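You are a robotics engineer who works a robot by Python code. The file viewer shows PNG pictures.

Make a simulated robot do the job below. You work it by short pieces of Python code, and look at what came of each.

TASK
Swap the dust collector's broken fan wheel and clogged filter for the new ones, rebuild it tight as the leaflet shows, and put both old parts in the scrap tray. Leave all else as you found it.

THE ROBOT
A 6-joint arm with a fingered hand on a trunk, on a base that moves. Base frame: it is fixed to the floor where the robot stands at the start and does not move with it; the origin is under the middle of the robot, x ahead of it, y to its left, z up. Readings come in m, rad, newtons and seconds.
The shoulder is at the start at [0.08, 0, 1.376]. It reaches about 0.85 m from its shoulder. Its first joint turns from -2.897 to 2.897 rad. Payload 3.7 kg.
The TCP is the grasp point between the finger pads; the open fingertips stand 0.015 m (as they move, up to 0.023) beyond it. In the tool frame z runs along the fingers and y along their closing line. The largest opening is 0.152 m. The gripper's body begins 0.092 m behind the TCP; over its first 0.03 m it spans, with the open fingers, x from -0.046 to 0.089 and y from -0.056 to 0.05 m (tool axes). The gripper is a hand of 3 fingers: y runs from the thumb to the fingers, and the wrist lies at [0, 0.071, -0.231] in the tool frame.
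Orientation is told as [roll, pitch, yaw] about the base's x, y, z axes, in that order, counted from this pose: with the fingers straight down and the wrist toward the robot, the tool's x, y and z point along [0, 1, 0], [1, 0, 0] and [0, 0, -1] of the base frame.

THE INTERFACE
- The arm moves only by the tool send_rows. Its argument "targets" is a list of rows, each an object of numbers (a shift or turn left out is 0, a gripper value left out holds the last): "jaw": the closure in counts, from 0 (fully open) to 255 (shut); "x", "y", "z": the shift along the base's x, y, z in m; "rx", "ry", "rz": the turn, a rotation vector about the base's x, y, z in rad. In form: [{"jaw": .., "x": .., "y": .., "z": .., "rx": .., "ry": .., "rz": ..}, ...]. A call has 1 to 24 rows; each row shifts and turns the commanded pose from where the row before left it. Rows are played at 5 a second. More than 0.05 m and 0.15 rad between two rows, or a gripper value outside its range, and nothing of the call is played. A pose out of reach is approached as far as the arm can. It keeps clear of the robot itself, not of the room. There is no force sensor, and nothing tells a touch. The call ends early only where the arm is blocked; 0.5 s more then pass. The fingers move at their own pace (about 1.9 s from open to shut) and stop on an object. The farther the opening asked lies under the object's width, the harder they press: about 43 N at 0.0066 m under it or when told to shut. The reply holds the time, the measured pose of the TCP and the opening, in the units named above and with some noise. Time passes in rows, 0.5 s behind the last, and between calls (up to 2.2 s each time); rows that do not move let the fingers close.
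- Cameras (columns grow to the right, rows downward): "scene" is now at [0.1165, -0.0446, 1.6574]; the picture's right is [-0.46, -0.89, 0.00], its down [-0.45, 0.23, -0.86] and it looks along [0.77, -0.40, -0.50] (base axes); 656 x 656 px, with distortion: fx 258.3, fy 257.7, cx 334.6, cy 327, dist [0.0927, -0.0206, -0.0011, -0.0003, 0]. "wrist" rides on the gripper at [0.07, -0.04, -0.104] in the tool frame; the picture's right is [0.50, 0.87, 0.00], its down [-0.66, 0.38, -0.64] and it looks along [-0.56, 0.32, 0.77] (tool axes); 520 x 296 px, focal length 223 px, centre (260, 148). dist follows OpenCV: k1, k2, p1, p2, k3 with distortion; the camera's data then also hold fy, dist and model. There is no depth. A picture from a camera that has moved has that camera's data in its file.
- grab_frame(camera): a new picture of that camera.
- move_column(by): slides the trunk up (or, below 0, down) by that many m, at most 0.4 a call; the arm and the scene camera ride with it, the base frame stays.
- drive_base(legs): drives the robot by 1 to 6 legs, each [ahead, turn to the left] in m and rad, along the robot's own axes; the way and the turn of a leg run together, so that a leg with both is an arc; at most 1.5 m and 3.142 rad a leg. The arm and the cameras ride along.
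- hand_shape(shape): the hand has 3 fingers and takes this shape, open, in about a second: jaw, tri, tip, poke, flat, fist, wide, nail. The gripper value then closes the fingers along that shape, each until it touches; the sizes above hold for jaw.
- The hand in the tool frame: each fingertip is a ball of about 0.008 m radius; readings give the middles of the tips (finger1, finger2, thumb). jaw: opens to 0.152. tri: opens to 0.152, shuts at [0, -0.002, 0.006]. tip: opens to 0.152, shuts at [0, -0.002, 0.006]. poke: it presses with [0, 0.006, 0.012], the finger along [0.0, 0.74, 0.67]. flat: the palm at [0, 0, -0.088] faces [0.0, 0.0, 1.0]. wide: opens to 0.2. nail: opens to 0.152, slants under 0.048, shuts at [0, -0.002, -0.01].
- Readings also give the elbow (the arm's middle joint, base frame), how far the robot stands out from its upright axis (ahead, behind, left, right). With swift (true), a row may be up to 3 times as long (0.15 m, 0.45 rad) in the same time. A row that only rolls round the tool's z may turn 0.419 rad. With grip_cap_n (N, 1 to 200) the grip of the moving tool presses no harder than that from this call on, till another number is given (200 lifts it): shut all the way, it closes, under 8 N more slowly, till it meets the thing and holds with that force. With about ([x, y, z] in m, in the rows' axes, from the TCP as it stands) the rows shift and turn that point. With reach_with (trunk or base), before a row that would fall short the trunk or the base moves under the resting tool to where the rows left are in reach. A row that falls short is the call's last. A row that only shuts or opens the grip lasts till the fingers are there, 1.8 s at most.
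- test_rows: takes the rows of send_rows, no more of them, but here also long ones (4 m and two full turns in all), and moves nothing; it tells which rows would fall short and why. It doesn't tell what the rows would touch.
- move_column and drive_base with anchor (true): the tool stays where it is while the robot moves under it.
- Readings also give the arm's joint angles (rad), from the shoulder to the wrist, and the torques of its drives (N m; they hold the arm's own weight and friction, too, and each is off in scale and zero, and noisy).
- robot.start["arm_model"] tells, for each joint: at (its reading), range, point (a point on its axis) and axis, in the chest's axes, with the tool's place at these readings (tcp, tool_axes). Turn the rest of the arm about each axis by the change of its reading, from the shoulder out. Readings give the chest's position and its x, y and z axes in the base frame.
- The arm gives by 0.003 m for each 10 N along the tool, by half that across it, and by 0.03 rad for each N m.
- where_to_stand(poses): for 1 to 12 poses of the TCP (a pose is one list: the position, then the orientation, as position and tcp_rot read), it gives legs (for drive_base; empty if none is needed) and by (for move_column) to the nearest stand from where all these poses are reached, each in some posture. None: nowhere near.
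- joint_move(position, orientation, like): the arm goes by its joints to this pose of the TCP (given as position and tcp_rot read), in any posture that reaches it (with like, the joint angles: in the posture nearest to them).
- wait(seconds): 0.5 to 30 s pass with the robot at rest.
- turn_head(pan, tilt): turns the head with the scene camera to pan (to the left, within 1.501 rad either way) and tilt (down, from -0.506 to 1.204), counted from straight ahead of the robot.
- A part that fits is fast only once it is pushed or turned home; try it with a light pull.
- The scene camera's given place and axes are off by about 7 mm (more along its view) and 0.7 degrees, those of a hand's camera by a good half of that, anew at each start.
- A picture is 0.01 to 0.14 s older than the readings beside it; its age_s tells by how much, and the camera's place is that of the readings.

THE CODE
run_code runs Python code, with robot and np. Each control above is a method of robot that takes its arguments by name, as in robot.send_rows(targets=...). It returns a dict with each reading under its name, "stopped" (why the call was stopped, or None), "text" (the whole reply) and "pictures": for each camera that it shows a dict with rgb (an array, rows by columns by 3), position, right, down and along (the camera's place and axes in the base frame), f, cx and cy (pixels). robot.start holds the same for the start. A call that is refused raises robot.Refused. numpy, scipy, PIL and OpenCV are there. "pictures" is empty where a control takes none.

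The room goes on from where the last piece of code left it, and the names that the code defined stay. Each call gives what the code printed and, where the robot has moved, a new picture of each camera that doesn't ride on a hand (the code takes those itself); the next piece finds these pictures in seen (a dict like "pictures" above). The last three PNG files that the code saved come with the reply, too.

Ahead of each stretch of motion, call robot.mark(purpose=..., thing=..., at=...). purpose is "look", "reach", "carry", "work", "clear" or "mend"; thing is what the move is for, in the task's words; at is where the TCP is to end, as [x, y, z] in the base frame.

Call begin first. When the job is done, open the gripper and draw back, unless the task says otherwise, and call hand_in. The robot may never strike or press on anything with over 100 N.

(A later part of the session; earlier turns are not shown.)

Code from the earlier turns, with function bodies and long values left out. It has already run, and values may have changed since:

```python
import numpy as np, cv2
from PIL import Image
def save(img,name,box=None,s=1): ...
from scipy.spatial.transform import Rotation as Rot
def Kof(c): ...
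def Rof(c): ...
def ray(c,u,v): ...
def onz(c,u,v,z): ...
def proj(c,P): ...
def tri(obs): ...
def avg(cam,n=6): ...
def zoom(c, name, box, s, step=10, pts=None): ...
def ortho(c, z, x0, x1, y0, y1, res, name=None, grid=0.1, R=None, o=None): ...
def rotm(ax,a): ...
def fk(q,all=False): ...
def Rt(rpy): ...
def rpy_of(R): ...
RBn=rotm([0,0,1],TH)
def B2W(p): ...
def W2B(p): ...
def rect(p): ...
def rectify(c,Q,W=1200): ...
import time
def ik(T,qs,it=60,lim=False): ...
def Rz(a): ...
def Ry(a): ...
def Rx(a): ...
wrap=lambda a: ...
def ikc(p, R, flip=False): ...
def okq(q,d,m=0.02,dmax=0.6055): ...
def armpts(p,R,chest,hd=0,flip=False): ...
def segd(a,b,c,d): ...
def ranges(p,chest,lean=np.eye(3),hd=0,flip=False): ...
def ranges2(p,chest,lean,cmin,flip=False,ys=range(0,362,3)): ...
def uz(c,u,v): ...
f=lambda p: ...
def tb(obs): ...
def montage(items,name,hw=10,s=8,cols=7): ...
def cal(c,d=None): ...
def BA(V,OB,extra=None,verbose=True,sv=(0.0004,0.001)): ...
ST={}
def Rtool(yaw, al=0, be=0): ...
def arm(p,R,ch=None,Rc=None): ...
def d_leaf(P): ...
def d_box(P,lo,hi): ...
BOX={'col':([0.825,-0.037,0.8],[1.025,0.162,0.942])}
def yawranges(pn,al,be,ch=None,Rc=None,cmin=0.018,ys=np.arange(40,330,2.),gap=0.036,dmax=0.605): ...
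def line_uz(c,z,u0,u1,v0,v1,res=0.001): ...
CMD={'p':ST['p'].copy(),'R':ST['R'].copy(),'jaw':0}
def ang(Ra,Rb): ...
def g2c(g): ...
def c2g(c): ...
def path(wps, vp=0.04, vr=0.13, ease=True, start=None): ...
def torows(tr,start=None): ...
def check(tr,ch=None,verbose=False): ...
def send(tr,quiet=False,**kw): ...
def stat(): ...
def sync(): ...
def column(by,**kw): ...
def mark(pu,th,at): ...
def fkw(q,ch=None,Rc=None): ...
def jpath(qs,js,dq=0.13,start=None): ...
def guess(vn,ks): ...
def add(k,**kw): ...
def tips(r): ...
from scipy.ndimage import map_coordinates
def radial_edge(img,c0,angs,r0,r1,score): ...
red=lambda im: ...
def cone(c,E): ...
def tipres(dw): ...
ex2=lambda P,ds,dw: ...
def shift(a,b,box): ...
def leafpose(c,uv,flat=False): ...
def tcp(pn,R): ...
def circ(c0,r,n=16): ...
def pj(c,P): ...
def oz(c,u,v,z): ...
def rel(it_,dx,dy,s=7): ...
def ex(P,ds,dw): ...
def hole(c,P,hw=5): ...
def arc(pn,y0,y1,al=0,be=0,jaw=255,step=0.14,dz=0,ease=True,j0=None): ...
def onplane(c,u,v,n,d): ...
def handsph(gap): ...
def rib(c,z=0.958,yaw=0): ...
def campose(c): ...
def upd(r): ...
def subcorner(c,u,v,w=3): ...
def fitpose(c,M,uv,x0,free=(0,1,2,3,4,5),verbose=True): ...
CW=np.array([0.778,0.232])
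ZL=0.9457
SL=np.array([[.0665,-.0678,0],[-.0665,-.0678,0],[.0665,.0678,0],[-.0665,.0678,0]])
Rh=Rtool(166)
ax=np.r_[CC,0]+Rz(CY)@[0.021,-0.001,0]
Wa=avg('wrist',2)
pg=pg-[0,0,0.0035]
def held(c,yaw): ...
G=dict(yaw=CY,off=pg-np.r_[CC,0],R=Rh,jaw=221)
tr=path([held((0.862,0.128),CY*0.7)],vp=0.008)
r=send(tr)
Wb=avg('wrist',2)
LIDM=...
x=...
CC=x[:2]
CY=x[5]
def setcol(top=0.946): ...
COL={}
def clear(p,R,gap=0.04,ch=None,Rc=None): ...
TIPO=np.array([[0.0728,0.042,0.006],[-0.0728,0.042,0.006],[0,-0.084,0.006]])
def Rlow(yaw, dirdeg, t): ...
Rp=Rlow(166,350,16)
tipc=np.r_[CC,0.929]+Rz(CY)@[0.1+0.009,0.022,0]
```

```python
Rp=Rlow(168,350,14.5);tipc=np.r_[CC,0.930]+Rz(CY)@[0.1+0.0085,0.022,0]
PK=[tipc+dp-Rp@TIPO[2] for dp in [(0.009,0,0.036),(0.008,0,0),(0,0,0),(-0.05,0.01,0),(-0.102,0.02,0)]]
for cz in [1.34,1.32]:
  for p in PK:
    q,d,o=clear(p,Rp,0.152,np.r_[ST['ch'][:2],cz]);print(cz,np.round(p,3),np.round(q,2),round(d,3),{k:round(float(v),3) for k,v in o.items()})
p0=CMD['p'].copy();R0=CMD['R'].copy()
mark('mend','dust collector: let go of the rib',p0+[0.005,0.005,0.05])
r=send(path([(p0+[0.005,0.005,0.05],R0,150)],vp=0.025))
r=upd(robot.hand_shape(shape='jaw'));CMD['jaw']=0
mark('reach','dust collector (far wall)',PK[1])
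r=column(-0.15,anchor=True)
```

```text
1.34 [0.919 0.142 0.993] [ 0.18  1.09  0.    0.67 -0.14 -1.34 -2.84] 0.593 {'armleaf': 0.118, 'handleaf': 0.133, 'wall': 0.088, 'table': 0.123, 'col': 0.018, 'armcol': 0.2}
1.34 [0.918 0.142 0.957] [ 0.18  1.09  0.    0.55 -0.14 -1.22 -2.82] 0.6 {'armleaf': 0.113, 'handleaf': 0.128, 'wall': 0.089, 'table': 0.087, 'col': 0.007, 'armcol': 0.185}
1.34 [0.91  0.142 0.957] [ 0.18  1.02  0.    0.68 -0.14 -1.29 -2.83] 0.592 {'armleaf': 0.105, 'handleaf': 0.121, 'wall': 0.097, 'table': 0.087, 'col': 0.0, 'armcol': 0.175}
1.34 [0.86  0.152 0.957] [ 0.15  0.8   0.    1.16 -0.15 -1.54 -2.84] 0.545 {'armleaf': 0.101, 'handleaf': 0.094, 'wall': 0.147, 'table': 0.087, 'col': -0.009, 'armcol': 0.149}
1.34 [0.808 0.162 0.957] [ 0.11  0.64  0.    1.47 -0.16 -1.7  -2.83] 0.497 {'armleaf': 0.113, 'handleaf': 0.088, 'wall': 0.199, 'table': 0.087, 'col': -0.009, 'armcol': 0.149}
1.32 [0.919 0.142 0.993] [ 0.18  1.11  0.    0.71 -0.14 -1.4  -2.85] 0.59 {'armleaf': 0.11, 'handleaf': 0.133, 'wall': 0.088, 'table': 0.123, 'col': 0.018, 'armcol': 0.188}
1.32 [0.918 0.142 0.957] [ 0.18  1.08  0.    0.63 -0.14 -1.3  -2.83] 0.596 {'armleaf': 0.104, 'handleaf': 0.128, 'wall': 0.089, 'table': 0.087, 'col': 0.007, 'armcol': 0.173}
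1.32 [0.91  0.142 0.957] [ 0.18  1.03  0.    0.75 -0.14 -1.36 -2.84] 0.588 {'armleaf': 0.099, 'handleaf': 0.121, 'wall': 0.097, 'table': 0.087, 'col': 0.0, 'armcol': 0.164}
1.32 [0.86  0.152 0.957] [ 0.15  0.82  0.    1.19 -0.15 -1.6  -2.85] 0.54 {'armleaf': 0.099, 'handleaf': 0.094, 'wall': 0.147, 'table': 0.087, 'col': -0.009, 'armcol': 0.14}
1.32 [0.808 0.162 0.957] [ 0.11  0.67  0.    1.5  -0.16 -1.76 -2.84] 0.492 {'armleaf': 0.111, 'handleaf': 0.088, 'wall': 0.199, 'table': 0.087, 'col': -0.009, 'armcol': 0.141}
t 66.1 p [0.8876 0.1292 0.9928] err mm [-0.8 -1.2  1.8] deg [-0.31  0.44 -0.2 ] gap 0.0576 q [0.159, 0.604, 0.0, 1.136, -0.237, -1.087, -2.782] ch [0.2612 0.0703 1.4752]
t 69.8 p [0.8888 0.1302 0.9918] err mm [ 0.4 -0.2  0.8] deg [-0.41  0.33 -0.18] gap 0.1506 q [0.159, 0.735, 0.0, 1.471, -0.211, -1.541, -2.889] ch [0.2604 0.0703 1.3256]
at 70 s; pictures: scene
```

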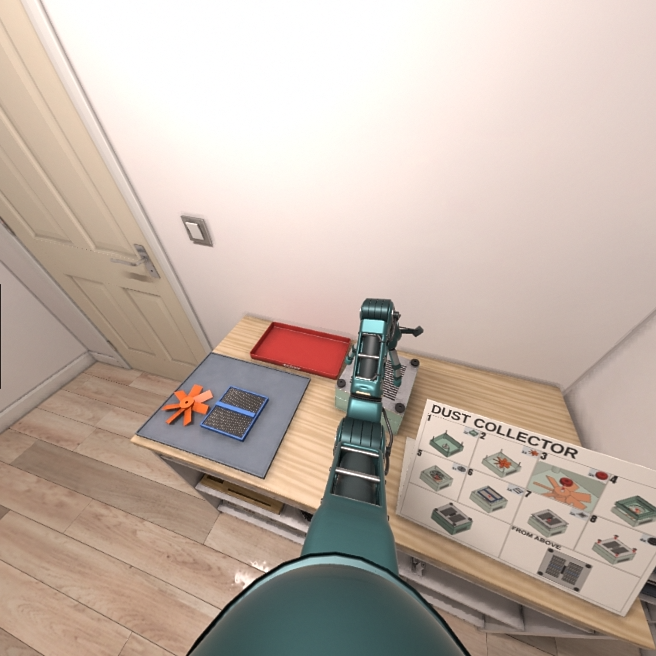

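```python
tr=path([(PK[0],Rp,0),(PK[1],Rp,0)],vp=[0.025,0.015]);check(tr)
r=send(tr);print(r['fingertips'],r['joint torques'])
Wa=avg('wrist',2)
mark('carry','dust collector: pull it to the front',PK[4])
r=send(path([(PK[2],Rp,0),(PK[2]+(PK[4]-PK[2])*0.4,Rp,0)],vp=0.01));print(r['fingertips'],r['joint torques'])
Wb=avg('wrist',2)
Image.fromarray(np.vstack([Wa['rgb'],Wb['rgb']])).resize((1040,1184),Image.BICUBIC).save('a.png')
```

```text
rows 6 bad [] d 0.517..0.587 maxdq 0.30 {'armleaf': (0.094, 0), 'handleaf': (0.11, 0), 'wall': (0.088, 2), 'table': (0.087, 5), 'col': (0.007, 5), 'armcol': (0.145, 0)}
t 71.6 p [0.9186 0.1405 0.9588] err mm [ 0.3 -1.3  2. ] deg [-0.15  0.34 -0.03] gap 0.1506 q [0.176, 1.038, 0.0, 0.728, -0.141, -1.349, -2.841] ch [0.2602 0.0703 1.3257]
[[0.0737, 0.0425, 0.0059], [-0.0734, 0.0421, 0.0073], [0.0001, -0.0844, 0.0058]] [-1.41, 17.11, -1.7, 6.78, -0.26, 0.37, 0.03]
t 73.3 p [0.8761 0.1475 0.9587] err mm [ 6.6 -2.3  1.8] deg [-0.01  0.06  0.17] gap 0.151 q [0.154, 0.834, 0.0, 1.171, -0.145, -1.578, -2.857] ch [0.2641 0.0716 1.3262]
[[0.0737, 0.0425, 0.0059], [-0.0734, 0.0421, 0.0073], [0.0005, -0.0863, 0.0052]] [-1.44, 12.76, -1.94, 4.86, -0.17, -2.17, -0.07]
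at 73 s; pictures: scene, a.png
```

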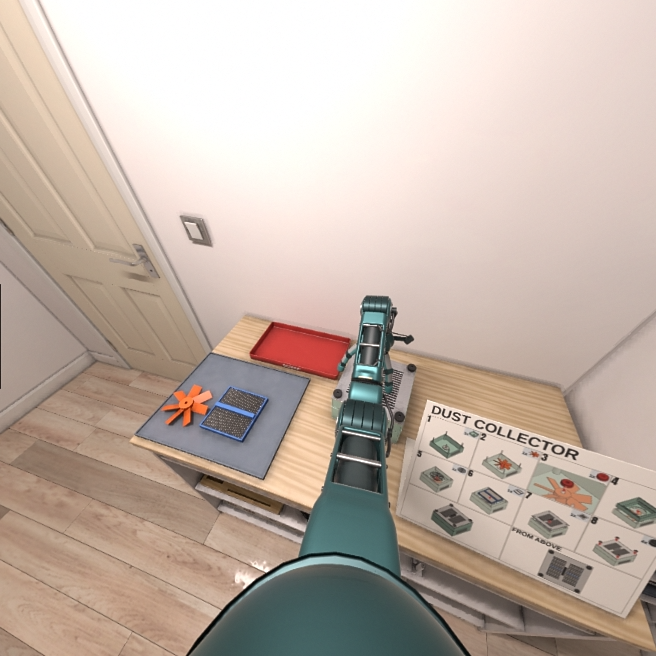

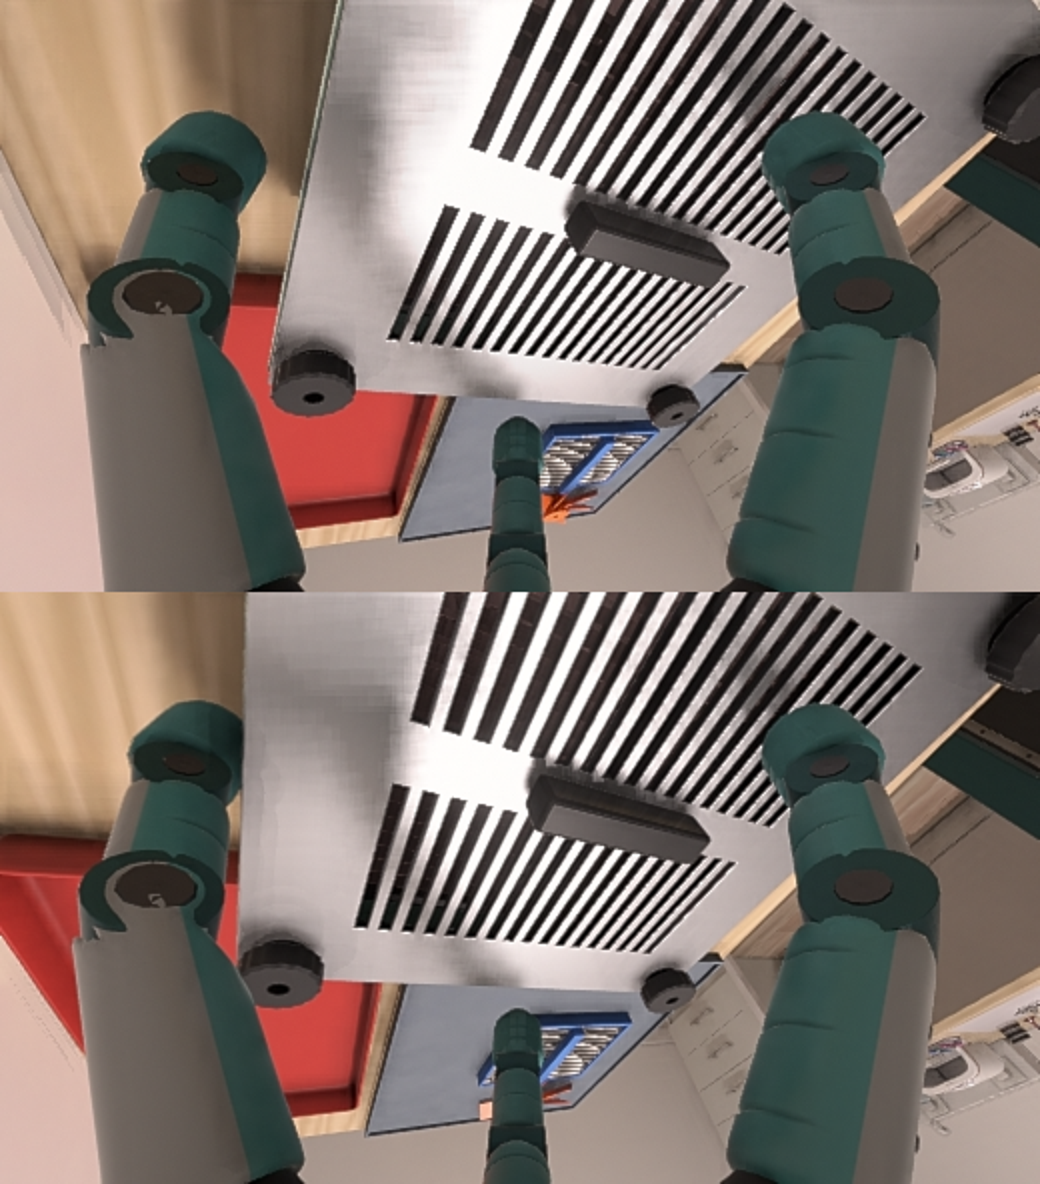

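```python
def fingermask(c):
    im=c['rgb'].astype(int);m=((im[...,1]-im[...,0])>10)&((im[...,2]-im[...,0])>8)&(im[...,2]-im[...,1]<15)
    return cv2.dilate(cv2.morphologyEx(m.astype(np.uint8),cv2.MORPH_OPEN,np.ones((3,3))),np.ones((15,15)))>0
_us=np.arange(-0.078,0.0781,0.001);_U,_V=[a.ravel() for a in np.meshgrid(_us,_us,indexing='ij')]
_k=(np.abs(_V)>0.0055)|(np.abs(_U)>0.04);_U,_V=_U[_k],_V[_k]
_ph=(_U+0.0645+0.00403)%0.00806-0.00403
sg=lambda x:1/(1+np.exp(-x/0.0003))
_T=sg(0.002-np.abs(_ph))*sg(0.0675-np.abs(_U))*sg(np.abs(_V)-0.009)*sg(0.0678-np.abs(_V))
def pjf(c,P):
    q=(P@RBn.T-c['position'])@Rof(c);return q[:,0]/q[:,2]*c['f']+c['cx'],q[:,1]/q[:,2]*c['f']+c['cy']
def lidtrack(c,x0,free=(0,1,5),rng=0.012,yr=8,show=None):
    from scipy.optimize import minimize
    cc=cal(c);g=np.log(c['rgb'].astype(np.float32).mean(2)+15);m=fingermask(c)
    def score(x,st=1):
        P=np.c_[_U[::st],_V[::st],np.zeros(len(_U[::st]))]@Rot.from_rotvec(x[3:]).as_matrix().T+x[:3];u,v=pjf(cc,P)
        ok=(u>1)&(u<518)&(v>1)&(v<294);ok[ok]=~m[v[ok].round().astype(int),u[ok].round().astype(int)]
        if ok.sum()<200/st: return 0
        a=map_coordinates(g,[v[ok],u[ok]],order=1);return np.corrcoef(a,_T[::st][ok])[0,1]
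    x0=np.array(x0,float);cand=[]
    for dy in np.radians(np.arange(-yr,yr+.1,1.5)):
        for du in np.arange(-rng,rng+1e-6,0.002):
            for dv in np.arange(-rng,rng+1e-6,0.004):
                x=x0+[du,dv,0,0,0,dy];cand.append((score(x,7),tuple(x)))
    cand.sort();best=None;sc=np.array([.001,.001,.001,.01,.01,.01]);free=list(free)
    for _,x in cand[:5]:
        x=np.array(x)
        def full(y): z=x.copy();z[free]+=y*sc[free];return z
        s=minimize(lambda y:score(full(y),2),np.zeros(len(free)),method='Nelder-Mead',options=dict(initial_simplex=np.vstack([np.zeros(len(free)),np.eye(len(free))]),xatol=0.02,fatol=1e-4))
        if best is None or s.fun<best[0]: best=(s.fun,full(s.x))
    x=best[1];print('lid',np.round(x[:3],4),'deg',np.round(np.degrees(x[3:]),2),'corr %.2f'%best[0])
    if show: zoom(c,show,(0,0,520,296),2.2,20,pts=pj(c,np.array(list(LIDM.values()))@Rot.from_rotvec(x[3:]).as_matrix().T+x[:3]))
    return x
t=time.time();x=lidtrack(Wa,[*CC,ZL,0,0,CY]);x=lidtrack(Wb,[CC[0]-0.032,CC[1]+0.006,ZL,0,0,CY+0.03],show='a.png');print(time.time()-t)
```

```text
lid [0.877  0.1193 0.9457] deg [ 0.   0.  -8.2] corr -0.88
lid [0.8487 0.1215 0.9457] deg [ 0.    0.   -5.02] corr -0.89
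3.533169746398926
at 73 s; pictures: a.png
```

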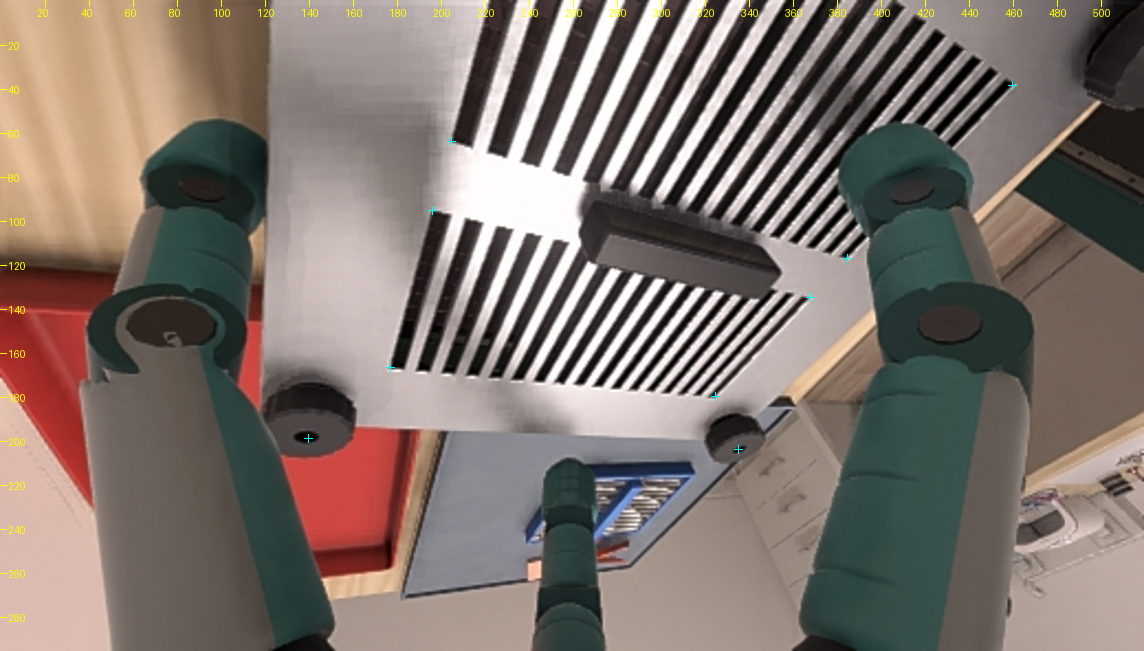

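```python
p1=CMD['p']+[-0.070,0.006,0]
r=send(path([(p1,Rp,0)],vp=0.014));print(r['fingertips'],r['joint torques'])
Wb=avg('wrist',2);x=lidtrack(Wb,[0.779,0.125,ZL,0,0,0],show='a.png');CC=x[:2];CY=x[5];setcol()
```

```text
t 75.5 p [0.8076 0.1545 0.9583] err mm [ 8.1 -1.3  1.5] deg [-0.02 -0.51  0.42] gap 0.1503 q [0.122, 0.63, 0.0, 1.585, -0.161, -1.782, -2.864] ch [0.2635 0.0719 1.3262]
[[0.0737, 0.0425, 0.0059], [-0.0734, 0.0421, 0.0073], [0.0003, -0.0835, 0.0062]] [-1.27, 9.58, -1.8, 4.41, -0.35, -2.64, -0.11]
lid [0.7787 0.1203 0.9457] deg [0.   0.   0.69] corr -0.89
at 76 s; pictures: scene, a.png
```

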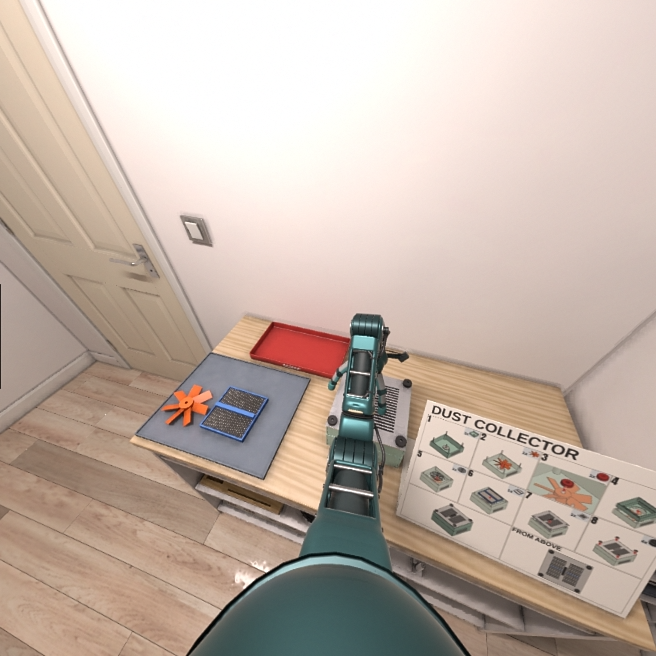

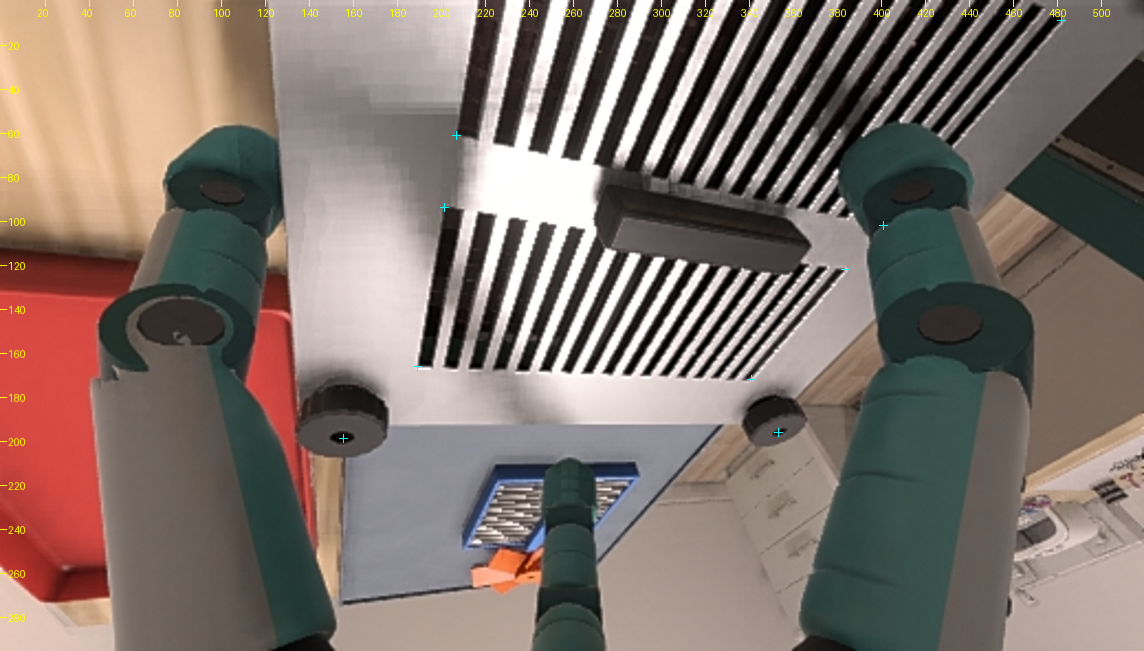

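```python
for cz in [1.375,1.42]:
 for yaw,dd,tl in [(165,290,13),(165,300,14),(155,285,14)]:
  Rq=Rlow(yaw,dd,tl);tipc=np.array([CC[0]+0.003,CC[1]-0.109,0.931])
  print(np.round(TIPO@Rq.T+tipc-Rq@TIPO[0],3).tolist())
  for dp in [(0,-0.006,0.04),(0,-0.006,0),(0,0.12,0)]:
    p=tipc+dp-Rq@TIPO[0];q,d,o=clear(p,Rq,0.152,np.r_[ST['ch'][:2],cz]);print(cz,yaw,np.round(p,3),np.round(q,2),round(d,3),{k:round(float(v),3) for k,v in o.items() if 'leaf' in k or k=='col'})
```

```text
[[0.782, 0.011, 0.931], [0.82, 0.149, 0.958], [0.922, 0.049, 0.928]]
1.375 165 [0.842 0.063 0.985] [ 0.4   0.58  0.    1.56  0.08 -1.55 -2.93] 0.481 {'armleaf': 0.04, 'handleaf': 0.026, 'col': 0.021}
1.375 165 [0.842 0.063 0.945] [ 0.4   0.54  0.    1.48  0.08 -1.42 -2.94] 0.496 {'armleaf': 0.021, 'handleaf': 0.02, 'col': 0.003}
1.375 165 [0.842 0.189 0.945] [ 0.13  0.54  0.    1.48 -0.08 -1.42 -2.68] 0.496 {'armleaf': 0.107, 'handleaf': 0.12, 'col': -0.009}
[[0.782, 0.011, 0.931], [0.821, 0.149, 0.956], [0.922, 0.05, 0.922]]
1.375 165 [0.842 0.063 0.982] [ 0.4   0.61  0.    1.5   0.08 -1.56 -2.93] 0.492 {'armleaf': 0.038, 'handleaf': 0.026, 'col': 0.021}
1.375 165 [0.842 0.063 0.942] [ 0.4   0.57  0.    1.42  0.08 -1.44 -2.94] 0.506 {'armleaf': 0.02, 'handleaf': 0.02, 'col': 0.001}
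1.375 165 [0.842 0.189 0.942] [ 0.13  0.57  0.    1.42 -0.07 -1.44 -2.69] 0.506 {'armleaf': 0.106, 'handleaf': 0.12, 'col': -0.009}
[[0.782, 0.011, 0.931], [0.844, 0.14, 0.958], [0.926, 0.025, 0.925]]
1.375 155 [0.851 0.051 0.984] [ 0.41  0.61  0.    1.5  -0.   -1.54 -2.78] 0.492 {'armleaf': 0.036, 'handleaf': 0.026, 'col': 0.021}
1.375 155 [0.851 0.051 0.944] [ 0.41  0.57  0.    1.42 -0.   -1.42 -2.78] 0.506 {'armleaf': 0.017, 'handleaf': 0.02, 'col': 0.003}
1.375 155 [0.851 0.177 0.944] [ 0.14  0.56  0.    1.43 -0.15 -1.44 -2.53] 0.505 {'armleaf': 0.102, 'handleaf': 0.118, 'col': -0.009}
[[0.782, 0.011, 0.931], [0.82, 0.149, 0.958], [0.922, 0.049, 0.928]]
1.42 165 [0.842 0.063 0.985] [ 0.4   0.53  0.    1.47  0.08 -1.41 -2.94] 0.498 {'armleaf': 0.055, 'handleaf': 0.026, 'col': 0.021}
1.42 165 [0.842 0.063 0.945] [ 0.4   0.5   0.    1.36  0.08 -1.27 -2.95] 0.515 {'armleaf': 0.032, 'handleaf': 0.02, 'col': 0.003}
1.42 165 [0.842 0.189 0.945] [ 0.13  0.5   0.    1.36 -0.08 -1.27 -2.67] 0.515 {'armleaf': 0.113, 'handleaf': 0.12, 'col': -0.009}
[[0.782, 0.011, 0.931], [0.821, 0.149, 0.956], [0.922, 0.05, 0.922]]
1.42 165 [0.842 0.063 0.982] [ 0.4   0.56  0.    1.41  0.08 -1.42 -2.94] 0.508 {'armleaf': 0.053, 'handleaf': 0.026, 'col': 0.021}
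1.42 165 [0.842 0.063 0.942] [ 0.4   0.54  0.    1.3   0.08 -1.29 -2.95] 0.525 {'armleaf': 0.032, 'handleaf': 0.02, 'col': 0.001}
1.42 165 [0.842 0.189 0.942] [ 0.13  0.54  0.    1.3  -0.07 -1.29 -2.68] 0.525 {'armleaf': 0.111, 'handleaf': 0.12, 'col': -0.009}
[[0.782, 0.011, 0.931], [0.844, 0.14, 0.958], [0.926, 0.025, 0.925]]
1.42 155 [0.851 0.051 0.984] [ 0.41  0.56  0.    1.41 -0.   -1.4  -2.78] 0.508 {'armleaf': 0.052, 'handleaf': 0.026, 'col': 0.021}
1.42 155 [0.851 0.051 0.944] [ 0.41  0.54  0.    1.3  -0.   -1.27 -2.78] 0.525 {'armleaf': 0.03, 'handleaf': 0.02, 'col': 0.003}
1.42 155 [0.851 0.177 0.944] [ 0.14  0.53  0.    1.31 -0.15 -1.29 -2.51] 0.524 {'armleaf': 0.108, 'handleaf': 0.118, 'col': -0.009}
at 76 s; pictures: none, as the robot has not moved
```

```python
mark('clear','dust collector',CMD['p']+[0.016,0,0.065])
r=send([(CMD['p']+[0.016,0,0],Rp,0)],quiet=True)
r=column(0.065)
Rq=Rlow(163,288,15);tipc=np.array([CC[0]+0.002,CC[1]-0.109,0.931])
PK=[tipc+dp-Rq@TIPO[0] for dp in [(0,-0.007,0.04),(0,-0.007,0),(0,0.065,0),(0,0.122,0)]]
mark('reach','dust collector (right wall)',PK[1])
tr=path([(PK[0],Rq,0),(PK[1],Rq,0)],vp=[0.035,0.016]);check(tr)
r=send(tr);print(r['fingertips'],r['joint torques'])
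mark('carry','dust collector: push it to the left',PK[3])
r=send(path([(PK[2],Rq,0)],vp=0.013));print(r['fingertips'],r['joint torques'])
Wb=avg('wrist',2);x=lidtrack(Wb,[CC[0],CC[1]+0.055,ZL,0,0,CY],show='a.png');CC=x[:2];CY=x[5];setcol()
```

```text
t 77.6 p [0.8184 0.1544 1.0228] err mm [ 2.9 -1.4  2.1] deg [-0.06  0.39 -0.1 ] gap 0.1501 q [0.127, 0.677, 0.0, 1.496, -0.161, -1.758, -2.857] ch [0.2605 0.0705 1.3895]
rows 7 bad [] d 0.488..0.507 maxdq 0.11 {'armleaf': (0.021, 6), 'handleaf': (0.019, 6), 'wall': (0.168, 3), 'table': (0.084, 6), 'col': (0.007, 5), 'armcol': (0.118, 6)}
t 79.5 p [0.8461 0.0574 0.9492] err mm [ 3.2 -1.6  3.2] deg [-0.02  0.3   0.06] gap 0.1501 q [0.424, 0.553, 0.0, 1.403, 0.098, -1.388, -2.915] ch [0.2603 0.0705 1.3895]
[[0.0737, 0.0425, 0.0059], [-0.0734, 0.0421, 0.0073], [0.0003, -0.0848, 0.0064]] [-1.42, 12.79, -1.35, 6.89, -0.1, 0.53, 0.06]
t 81.3 p [0.8462 0.1207 0.9494] err mm [  3.2 -10.3   3.4] deg [-0.51  0.19  1.17] gap 0.1512 q [0.279, 0.543, 0.0, 1.424, 0.023, -1.388, -2.803] ch [0.26   0.0676 1.3893]
[[0.0739, 0.0439, 0.0054], [-0.0734, 0.0421, 0.0073], [0.0003, -0.0848, 0.0064]] [-6.43, 13.98, -1.8, 6.75, 2.55, 0.62, 1.57]
lid [0.7787 0.17   0.9457] deg [0.   0.   1.63] corr -0.75
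at 81 s; pictures: scene, a.png
```

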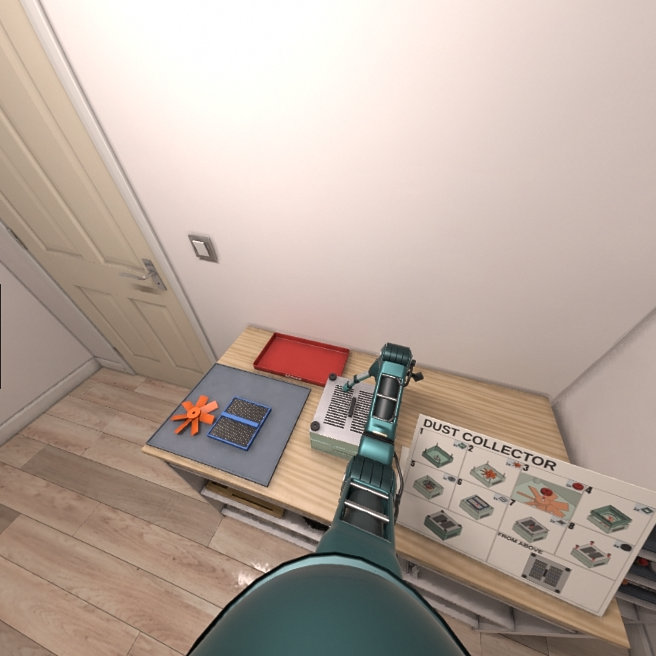

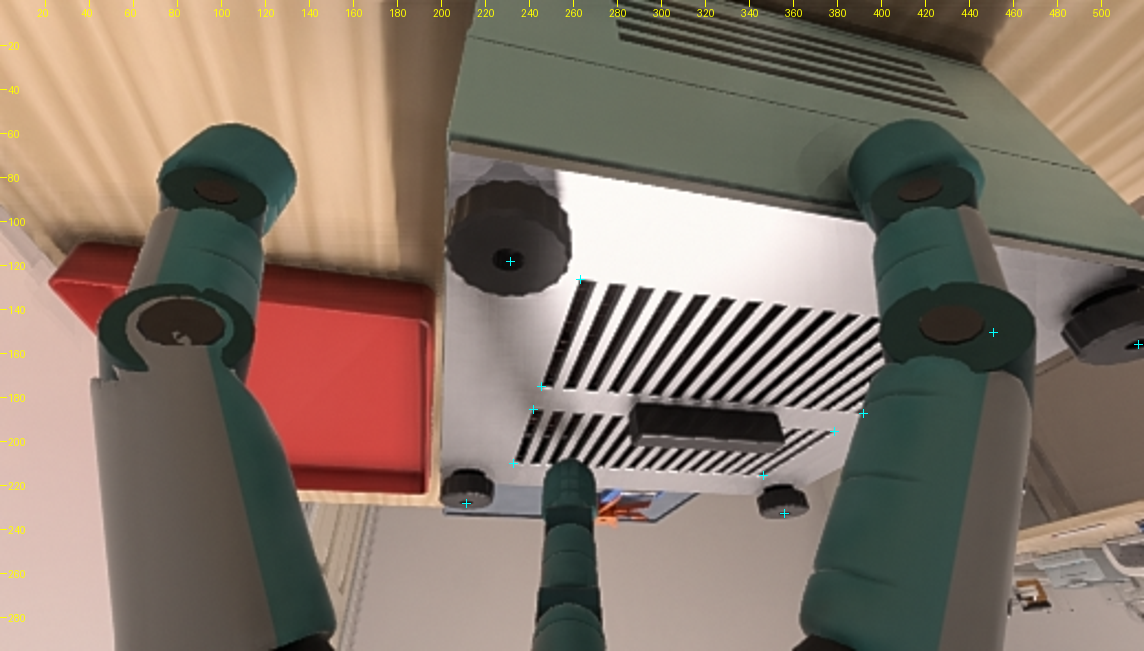

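```python
r=send(path([(CMD['p']+[0.002,0.056,0],Rq,0)],vp=0.014));print(r['fingertips'],r['joint torques'])
Wb=avg('wrist',4);x=lidtrack(Wb,[CC[0],CC[1]+0.056,ZL,0,0,CY],show='a.png');CC=x[:2];CY=x[5];setcol()
def nutpos(k,z=0.0142): return np.r_[CC,ZL+z]+Rz(CY)@np.r_[LIDM['n'+k][:2],0]
montage([(k,Wb,*pj(Wb,nutpos(k))[0]) for k in ['NL','FL','FR']],'b.png',hw=20,s=9,cols=3)
```

```text
t 83.1 p [0.8479 0.1784 0.9478] err mm [ 3.  -8.6  1.8] deg [-0.94  0.3   1.27] gap 0.1507 q [0.154, 0.559, 0.0, 1.395, -0.056, -1.379, -2.688] ch [0.2607 0.0682 1.3897]
[[0.0735, 0.0416, 0.0062], [-0.0734, 0.0421, 0.0073], [0.0003, -0.0848, 0.0064]] [-6.6, 14.04, -1.59, 6.71, 2.56, 0.64, 1.67]
lid [0.7788 0.2268 0.9457] deg [0.   0.   3.84] corr -0.70
at 83 s; pictures: scene, a.png, b.png
```

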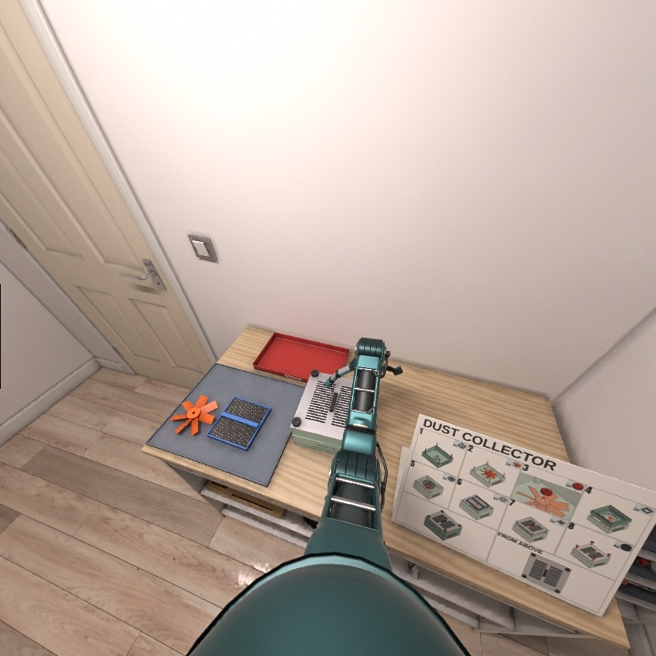

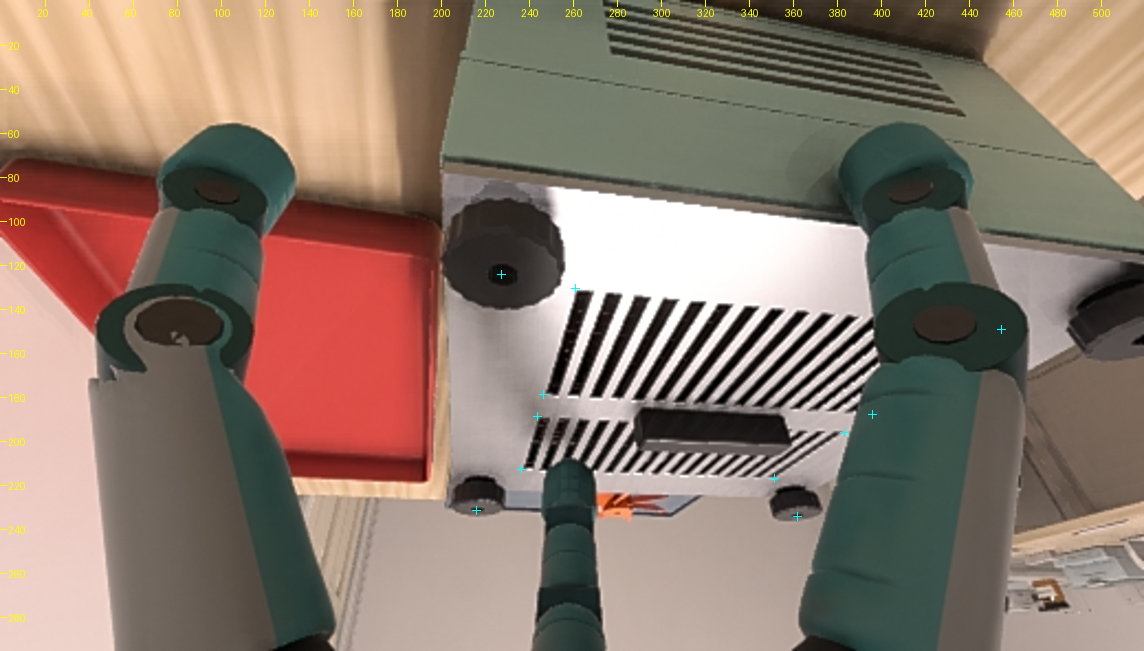

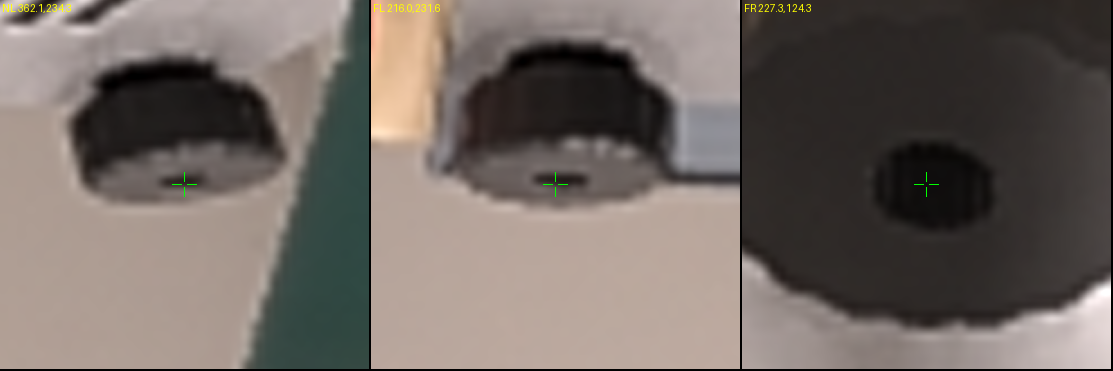

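```python
for k in ['FR','FL','NR','NL']:
    for cz in [1.39,1.44,1.476]: print(k,cz,yawranges(nutpos(k,0.0103),0,0,ch=np.r_[ST['ch'][:2],cz],ys=np.arange(20,230,2.),cmin=0.015,dmax=0.600))
p0=CMD['p'].copy()
Rn=Rtool(86);ph=tcp(nutpos('FR',0.0103)+[0,0,0.028],Rn)
tr1=path([(p0+[0,-0.018,0.005],Rq,0),(p0+[0.002,-0.02,0.05],Rq,10)],vp=0.02)
tr2=path([(np.array([0.862,0.15,1.005]),Rtool(125),110),(ph,Rn,190)],start=tr1[-1]);check(tr1+tr2)
mark('reach','far right lid nut',ph)
tr=path([(p0+[0,-0.018,0.005],Rq,0),(p0+[0.002,-0.02,0.05],Rq,0),(np.array([0.862,0.15,1.005]),Rtool(125),110),(ph,Rn,190)],vp=[0.015,0.025,0.04,0.04]);check(tr)
r=send(tr)
Wb=avg('wrist',3);x=lidtrack(Wb,[*CC,ZL,0,0,CY],rng=0.004,yr=1.5,show='a.png')
```

```text
FR 1.39 [(74, 176, 0.091), (196, 228, 0.065)]
FR 1.44 [(92, 178, 0.091), (194, 228, 0.078)]
FR 1.476 [(106, 178, 0.091), (194, 228, 0.088)]
FL 1.39 [(120, 194, 0.159), (212, 228, 0.135)]
FL 1.44 [(136, 196, 0.156), (212, 228, 0.135)]
FL 1.476 [(152, 196, 0.156), (212, 228, 0.135)]
NR 1.39 [(116, 176, 0.024), (198, 228, 0.057)]
NR 1.44 [(102, 178, 0.024), (196, 228, 0.054)]
NR 1.476 [(92, 178, 0.024), (196, 228, 0.054)]
NL 1.39 [(132, 200, 0.196), (222, 228, 0.213)]
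NL 1.44 [(120, 202, 0.196), (222, 228, 0.227)]
NL 1.476 [(108, 202, 0.196), (220, 228, 0.232)]
rows 17 bad [] d 0.489..0.578 maxdq 0.14 {'armleaf': (0.091, 1), 'handleaf': (0.094, 12), 'wall': (0.165, 3), 'table': (0.086, 0), 'col': (-0.004, 0), 'armcol': (0.12, 0)}
rows 15 bad [] d 0.488..0.578 maxdq 0.14 {'armleaf': (0.091, 1), 'handleaf': (0.094, 10), 'wall': (0.164, 2), 'table': (0.085, 0), 'col': (-0.004, 0), 'armcol': (0.12, 0)}
t 87.2 p [0.8745 0.1458 0.9935] err mm [ 3.8 -0.7  3.5] deg [ 0.11  0.29 -0.22] gap 0.0382 q [0.044, 0.923, 0.0, 0.831, -0.707, -1.906, -1.464] ch [0.2606 0.0701 1.3881]
lid [0.7773 0.2282 0.9457] deg [0.   0.   3.99] corr -0.87
at 87 s; pictures: scene, a.png
```

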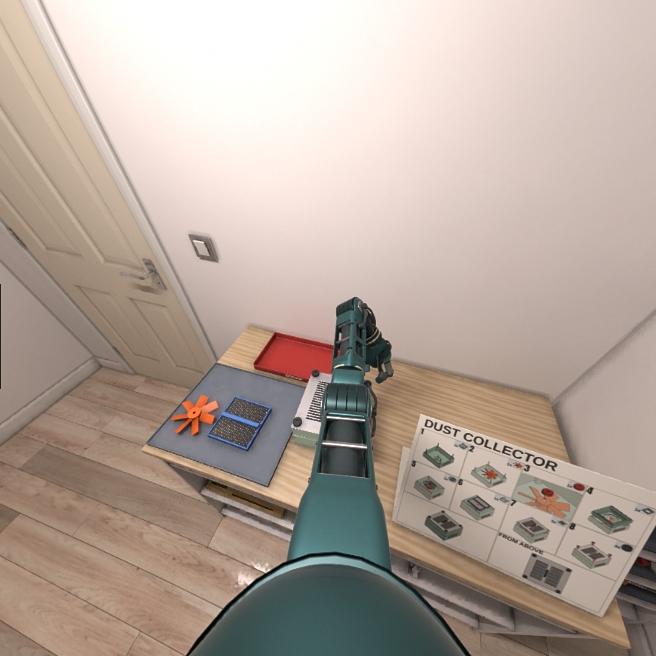

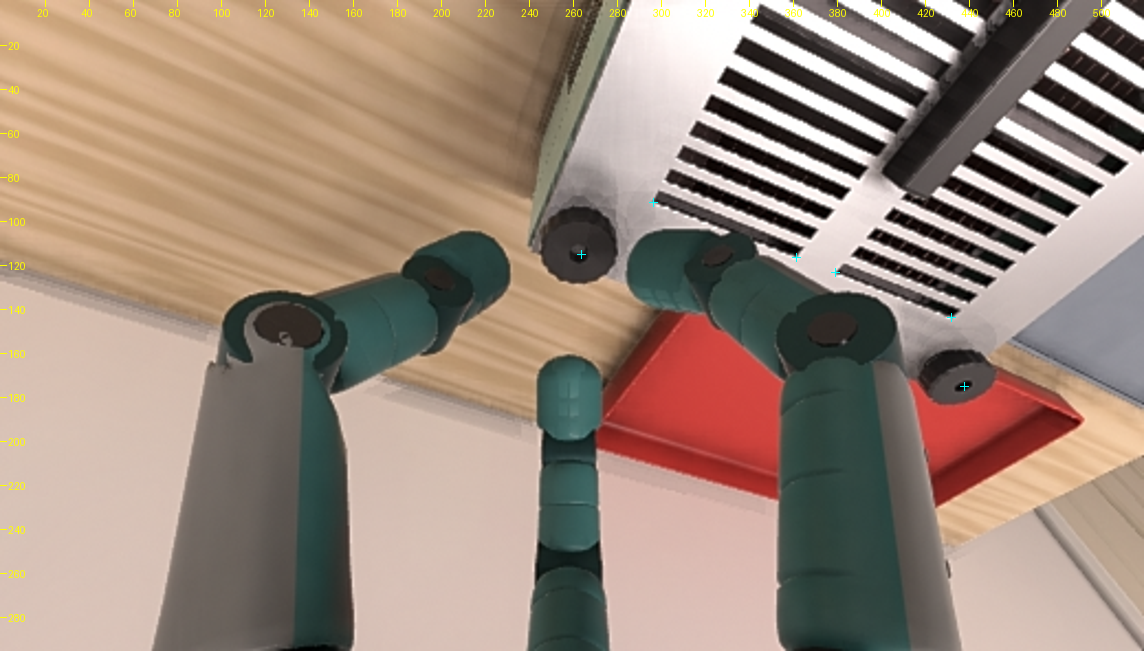

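```python
CC=x[:2];CY=x[5];setcol()
CMD['p']=CMD['p']+[0.003,-0.001,0.0028]
pn=oz(Wb,262.3,114.7,0.9599);print(pn,nutpos('FR'));pn[2]=0.9562
Rn=Rtool(78);pg=tcp(pn,Rn)
mark('reach','far right lid nut',pg)
r=send(path([(pg,Rn,198)],vp=0.012));print(r['fingertips'],r['joint torques'])
W7=avg('wrist',3)
r=send([(pg,Rn,255)]*2,grip_cap_n=8);print(r['fingertips'],r['joint torques'])
W8=avg('wrist',3)
def crops(cs,name,box=(190,100,330,200),s=5,cols=2):
    ims=[Image.fromarray(c['rgb']).crop(box).resize(((box[2]-box[0])*s,(box[3]-box[1])*s),Image.BICUBIC) for c in cs]
    M=Image.new('RGB',(ims[0].width*min(cols,len(ims)),ims[0].height*((len(ims)+cols-1)//cols)))
    for i,im in enumerate(ims): M.paste(im.point(lambda v:int(255*(v/255)**0.7)),((i%cols)*im.width,(i//cols)*im.height))
    M.save(name)
crops([W7,W8],'a.png')
```

```text
[0.86957754 0.14704452 0.9599    ] [0.86931832 0.14812829 0.9599    ]
t 88.3 p [0.87   0.1476 0.9626] err mm [0.4 0.6 0.4] deg [ 0.06  0.3  -0.18] gap 0.0331 q [0.045, 0.96, 0.0, 0.635, -0.654, -1.869, -1.246] ch [0.2608 0.0702 1.3881]
[[0.0212, 0.0123, 0.006], [-0.0207, 0.0118, 0.0063], [-0.0006, -0.025, 0.0054]] [-1.4, 16.61, -1.47, 6.17, -0.61, -0.07, 0.05]
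t 89.5 p [0.8702 0.1478 0.9629] err mm [0.7 0.8 0.7] deg [ 0.09  0.29 -0.1 ] gap 0.0207 q [0.045, 0.96, 0.0, 0.637, -0.654, -1.871, -1.248] ch [0.261  0.0702 1.3881]
[[0.015, 0.0098, 0.0062], [-0.0151, 0.0084, 0.0064], [-0.0003, -0.0179, 0.0059]] [-1.21, 16.06, -1.9, 5.64, -0.74, -0.18, -0.03]
at 90 s; pictures: scene, a.png
```

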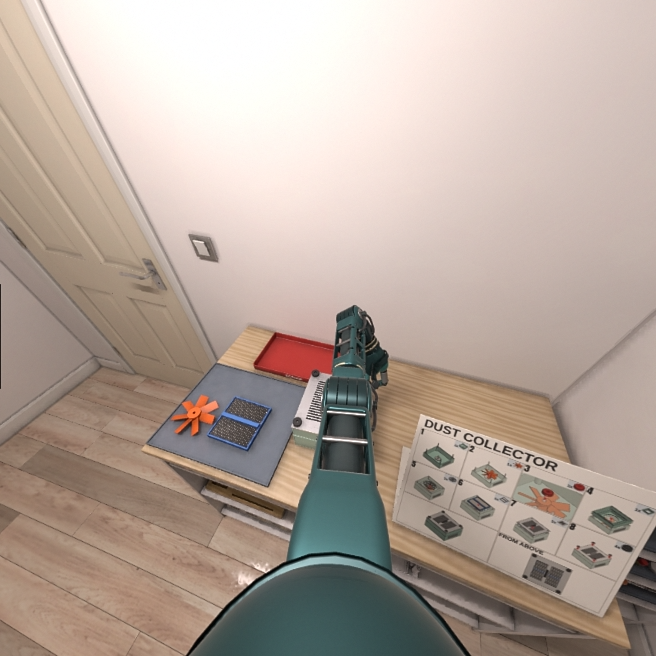

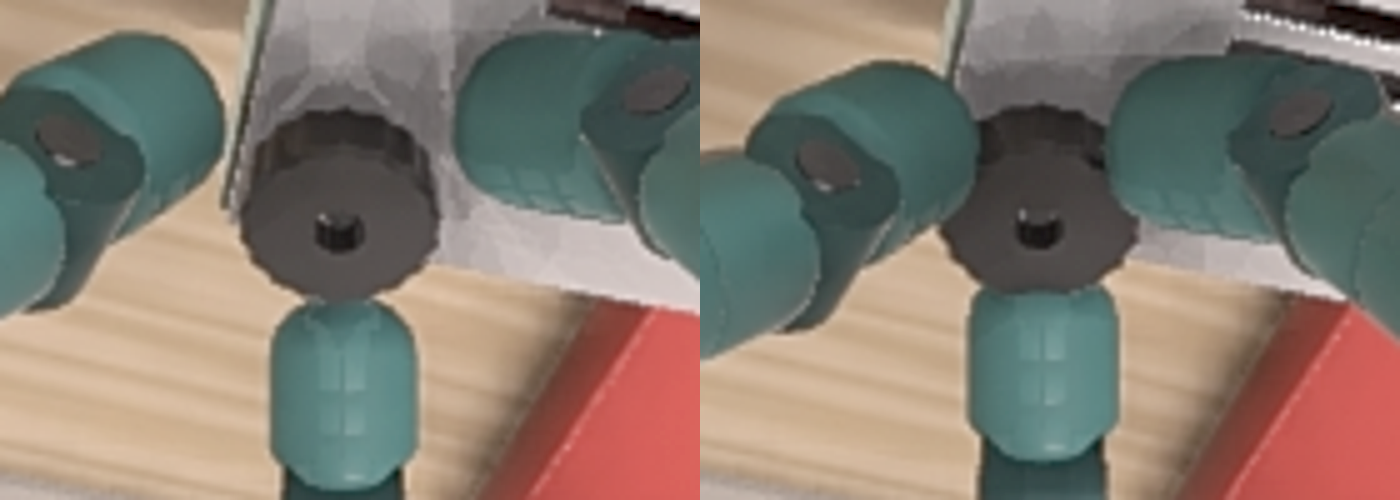

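```python
mark('work','far right lid nut: unscrew',pg)
pn[2]=0.9555
tr=arc(pn,78,124);check(tr)
r=send(tr);print(r['fingertips'],r['joint torques'])
W9=avg('wrist',3);crops([W8,W9],'a.png');x=lidtrack(W9,[*CC,ZL,0,0,CY],rng=0.004,yr=1.5)
```

```text
rows 7 bad [] d 0.542..0.589 maxdq 0.14 {'armleaf': (0.139, 6), 'handleaf': (0.091, 3), 'wall': (0.175, 0), 'table': (0.112, 0), 'col': (0.001, 0), 'armcol': (0.133, 6)}
t 91.3 p [0.8688 0.1472 0.9632] err mm [-0.7  0.2  1.7] deg [-0.12  0.12  0.13] gap 0.0215 q [0.042, 0.696, 0.0, 1.171, -0.646, -1.576, -2.042] ch [0.2606 0.0711 1.3898]
[[0.015, 0.0098, 0.0062], [-0.0151, 0.0084, 0.0064], [0.0006, -0.0179, 0.0046]] [0.18, 13.64, -1.81, 5.67, -1.08, 0.44, -0.08]
lid [0.7758 0.2291 0.9457] deg [0.   0.   4.26] corr -0.84
at 91 s; pictures: scene, a.png
```

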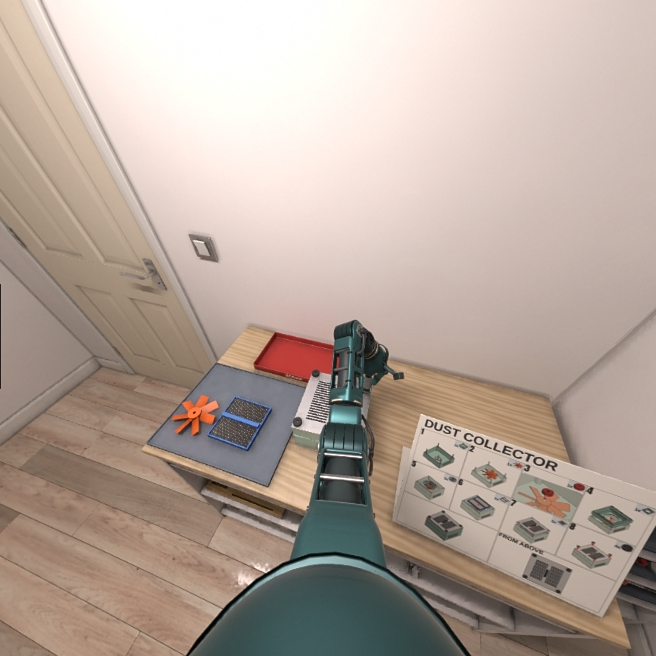

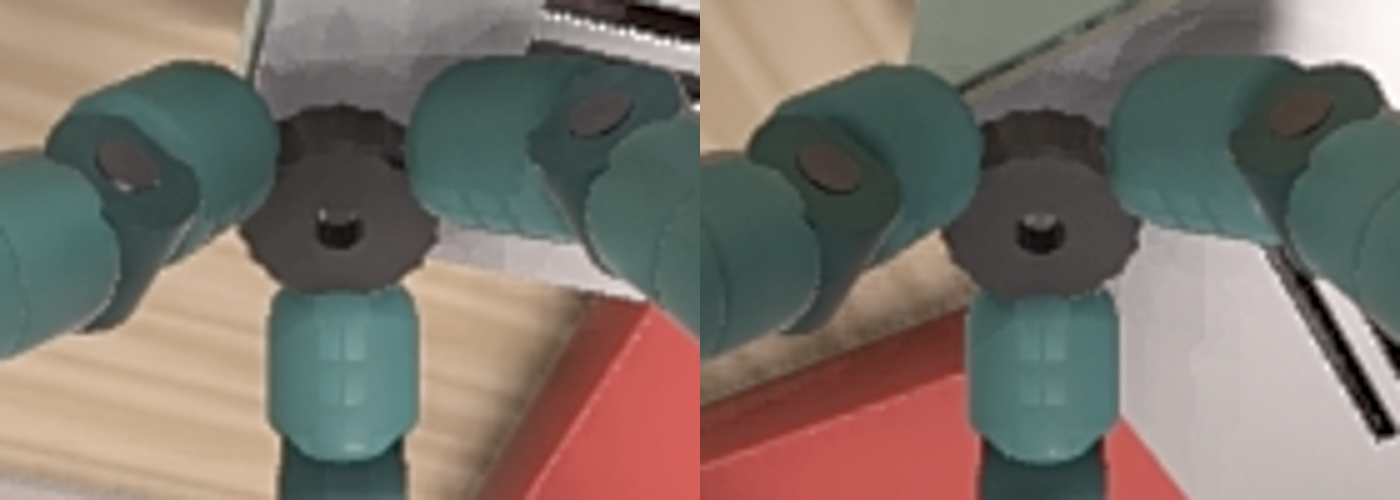

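```python
tr=arc(pn,124,177,dz=0.0003);check(tr)
r=send(tr);print(r['fingertips'],r['joint torques'])
W10=avg('wrist',4);crops([W9,W10],'a.png',box=(225,110,292,170),s=10);x=lidtrack(W10,[*CC,ZL,0,0,CY],rng=0.004,yr=1.5)
zoom(W10,'b.png',(0,0,520,296),2,20)
```

```text
rows 8 bad [] d 0.505..0.539 maxdq 0.14 {'armleaf': (0.106, 7), 'handleaf': (0.1, 0), 'wall': (0.168, 7), 'table': (0.112, 0), 'col': (0.001, 0), 'armcol': (0.123, 7)}
t 93.2 p [0.8696 0.1475 0.9624] err mm [-0.   0.5  0.6] deg [-0.44  0.18  0.05] gap 0.0217 q [0.14, 0.565, 0.0, 1.419, -0.126, -1.299, -2.976] ch [0.2602 0.0707 1.3898]
[[0.015, 0.0098, 0.0062], [-0.0151, 0.0084, 0.0064], [0.0006, -0.0179, 0.0046]] [-0.44, 13.68, -1.51, 6.91, -0.55, 1.29, -0.1]
lid [0.7768 0.2291 0.9457] deg [0.   0.   4.16] corr -0.80
at 93 s; pictures: scene, a.png, b.png
```

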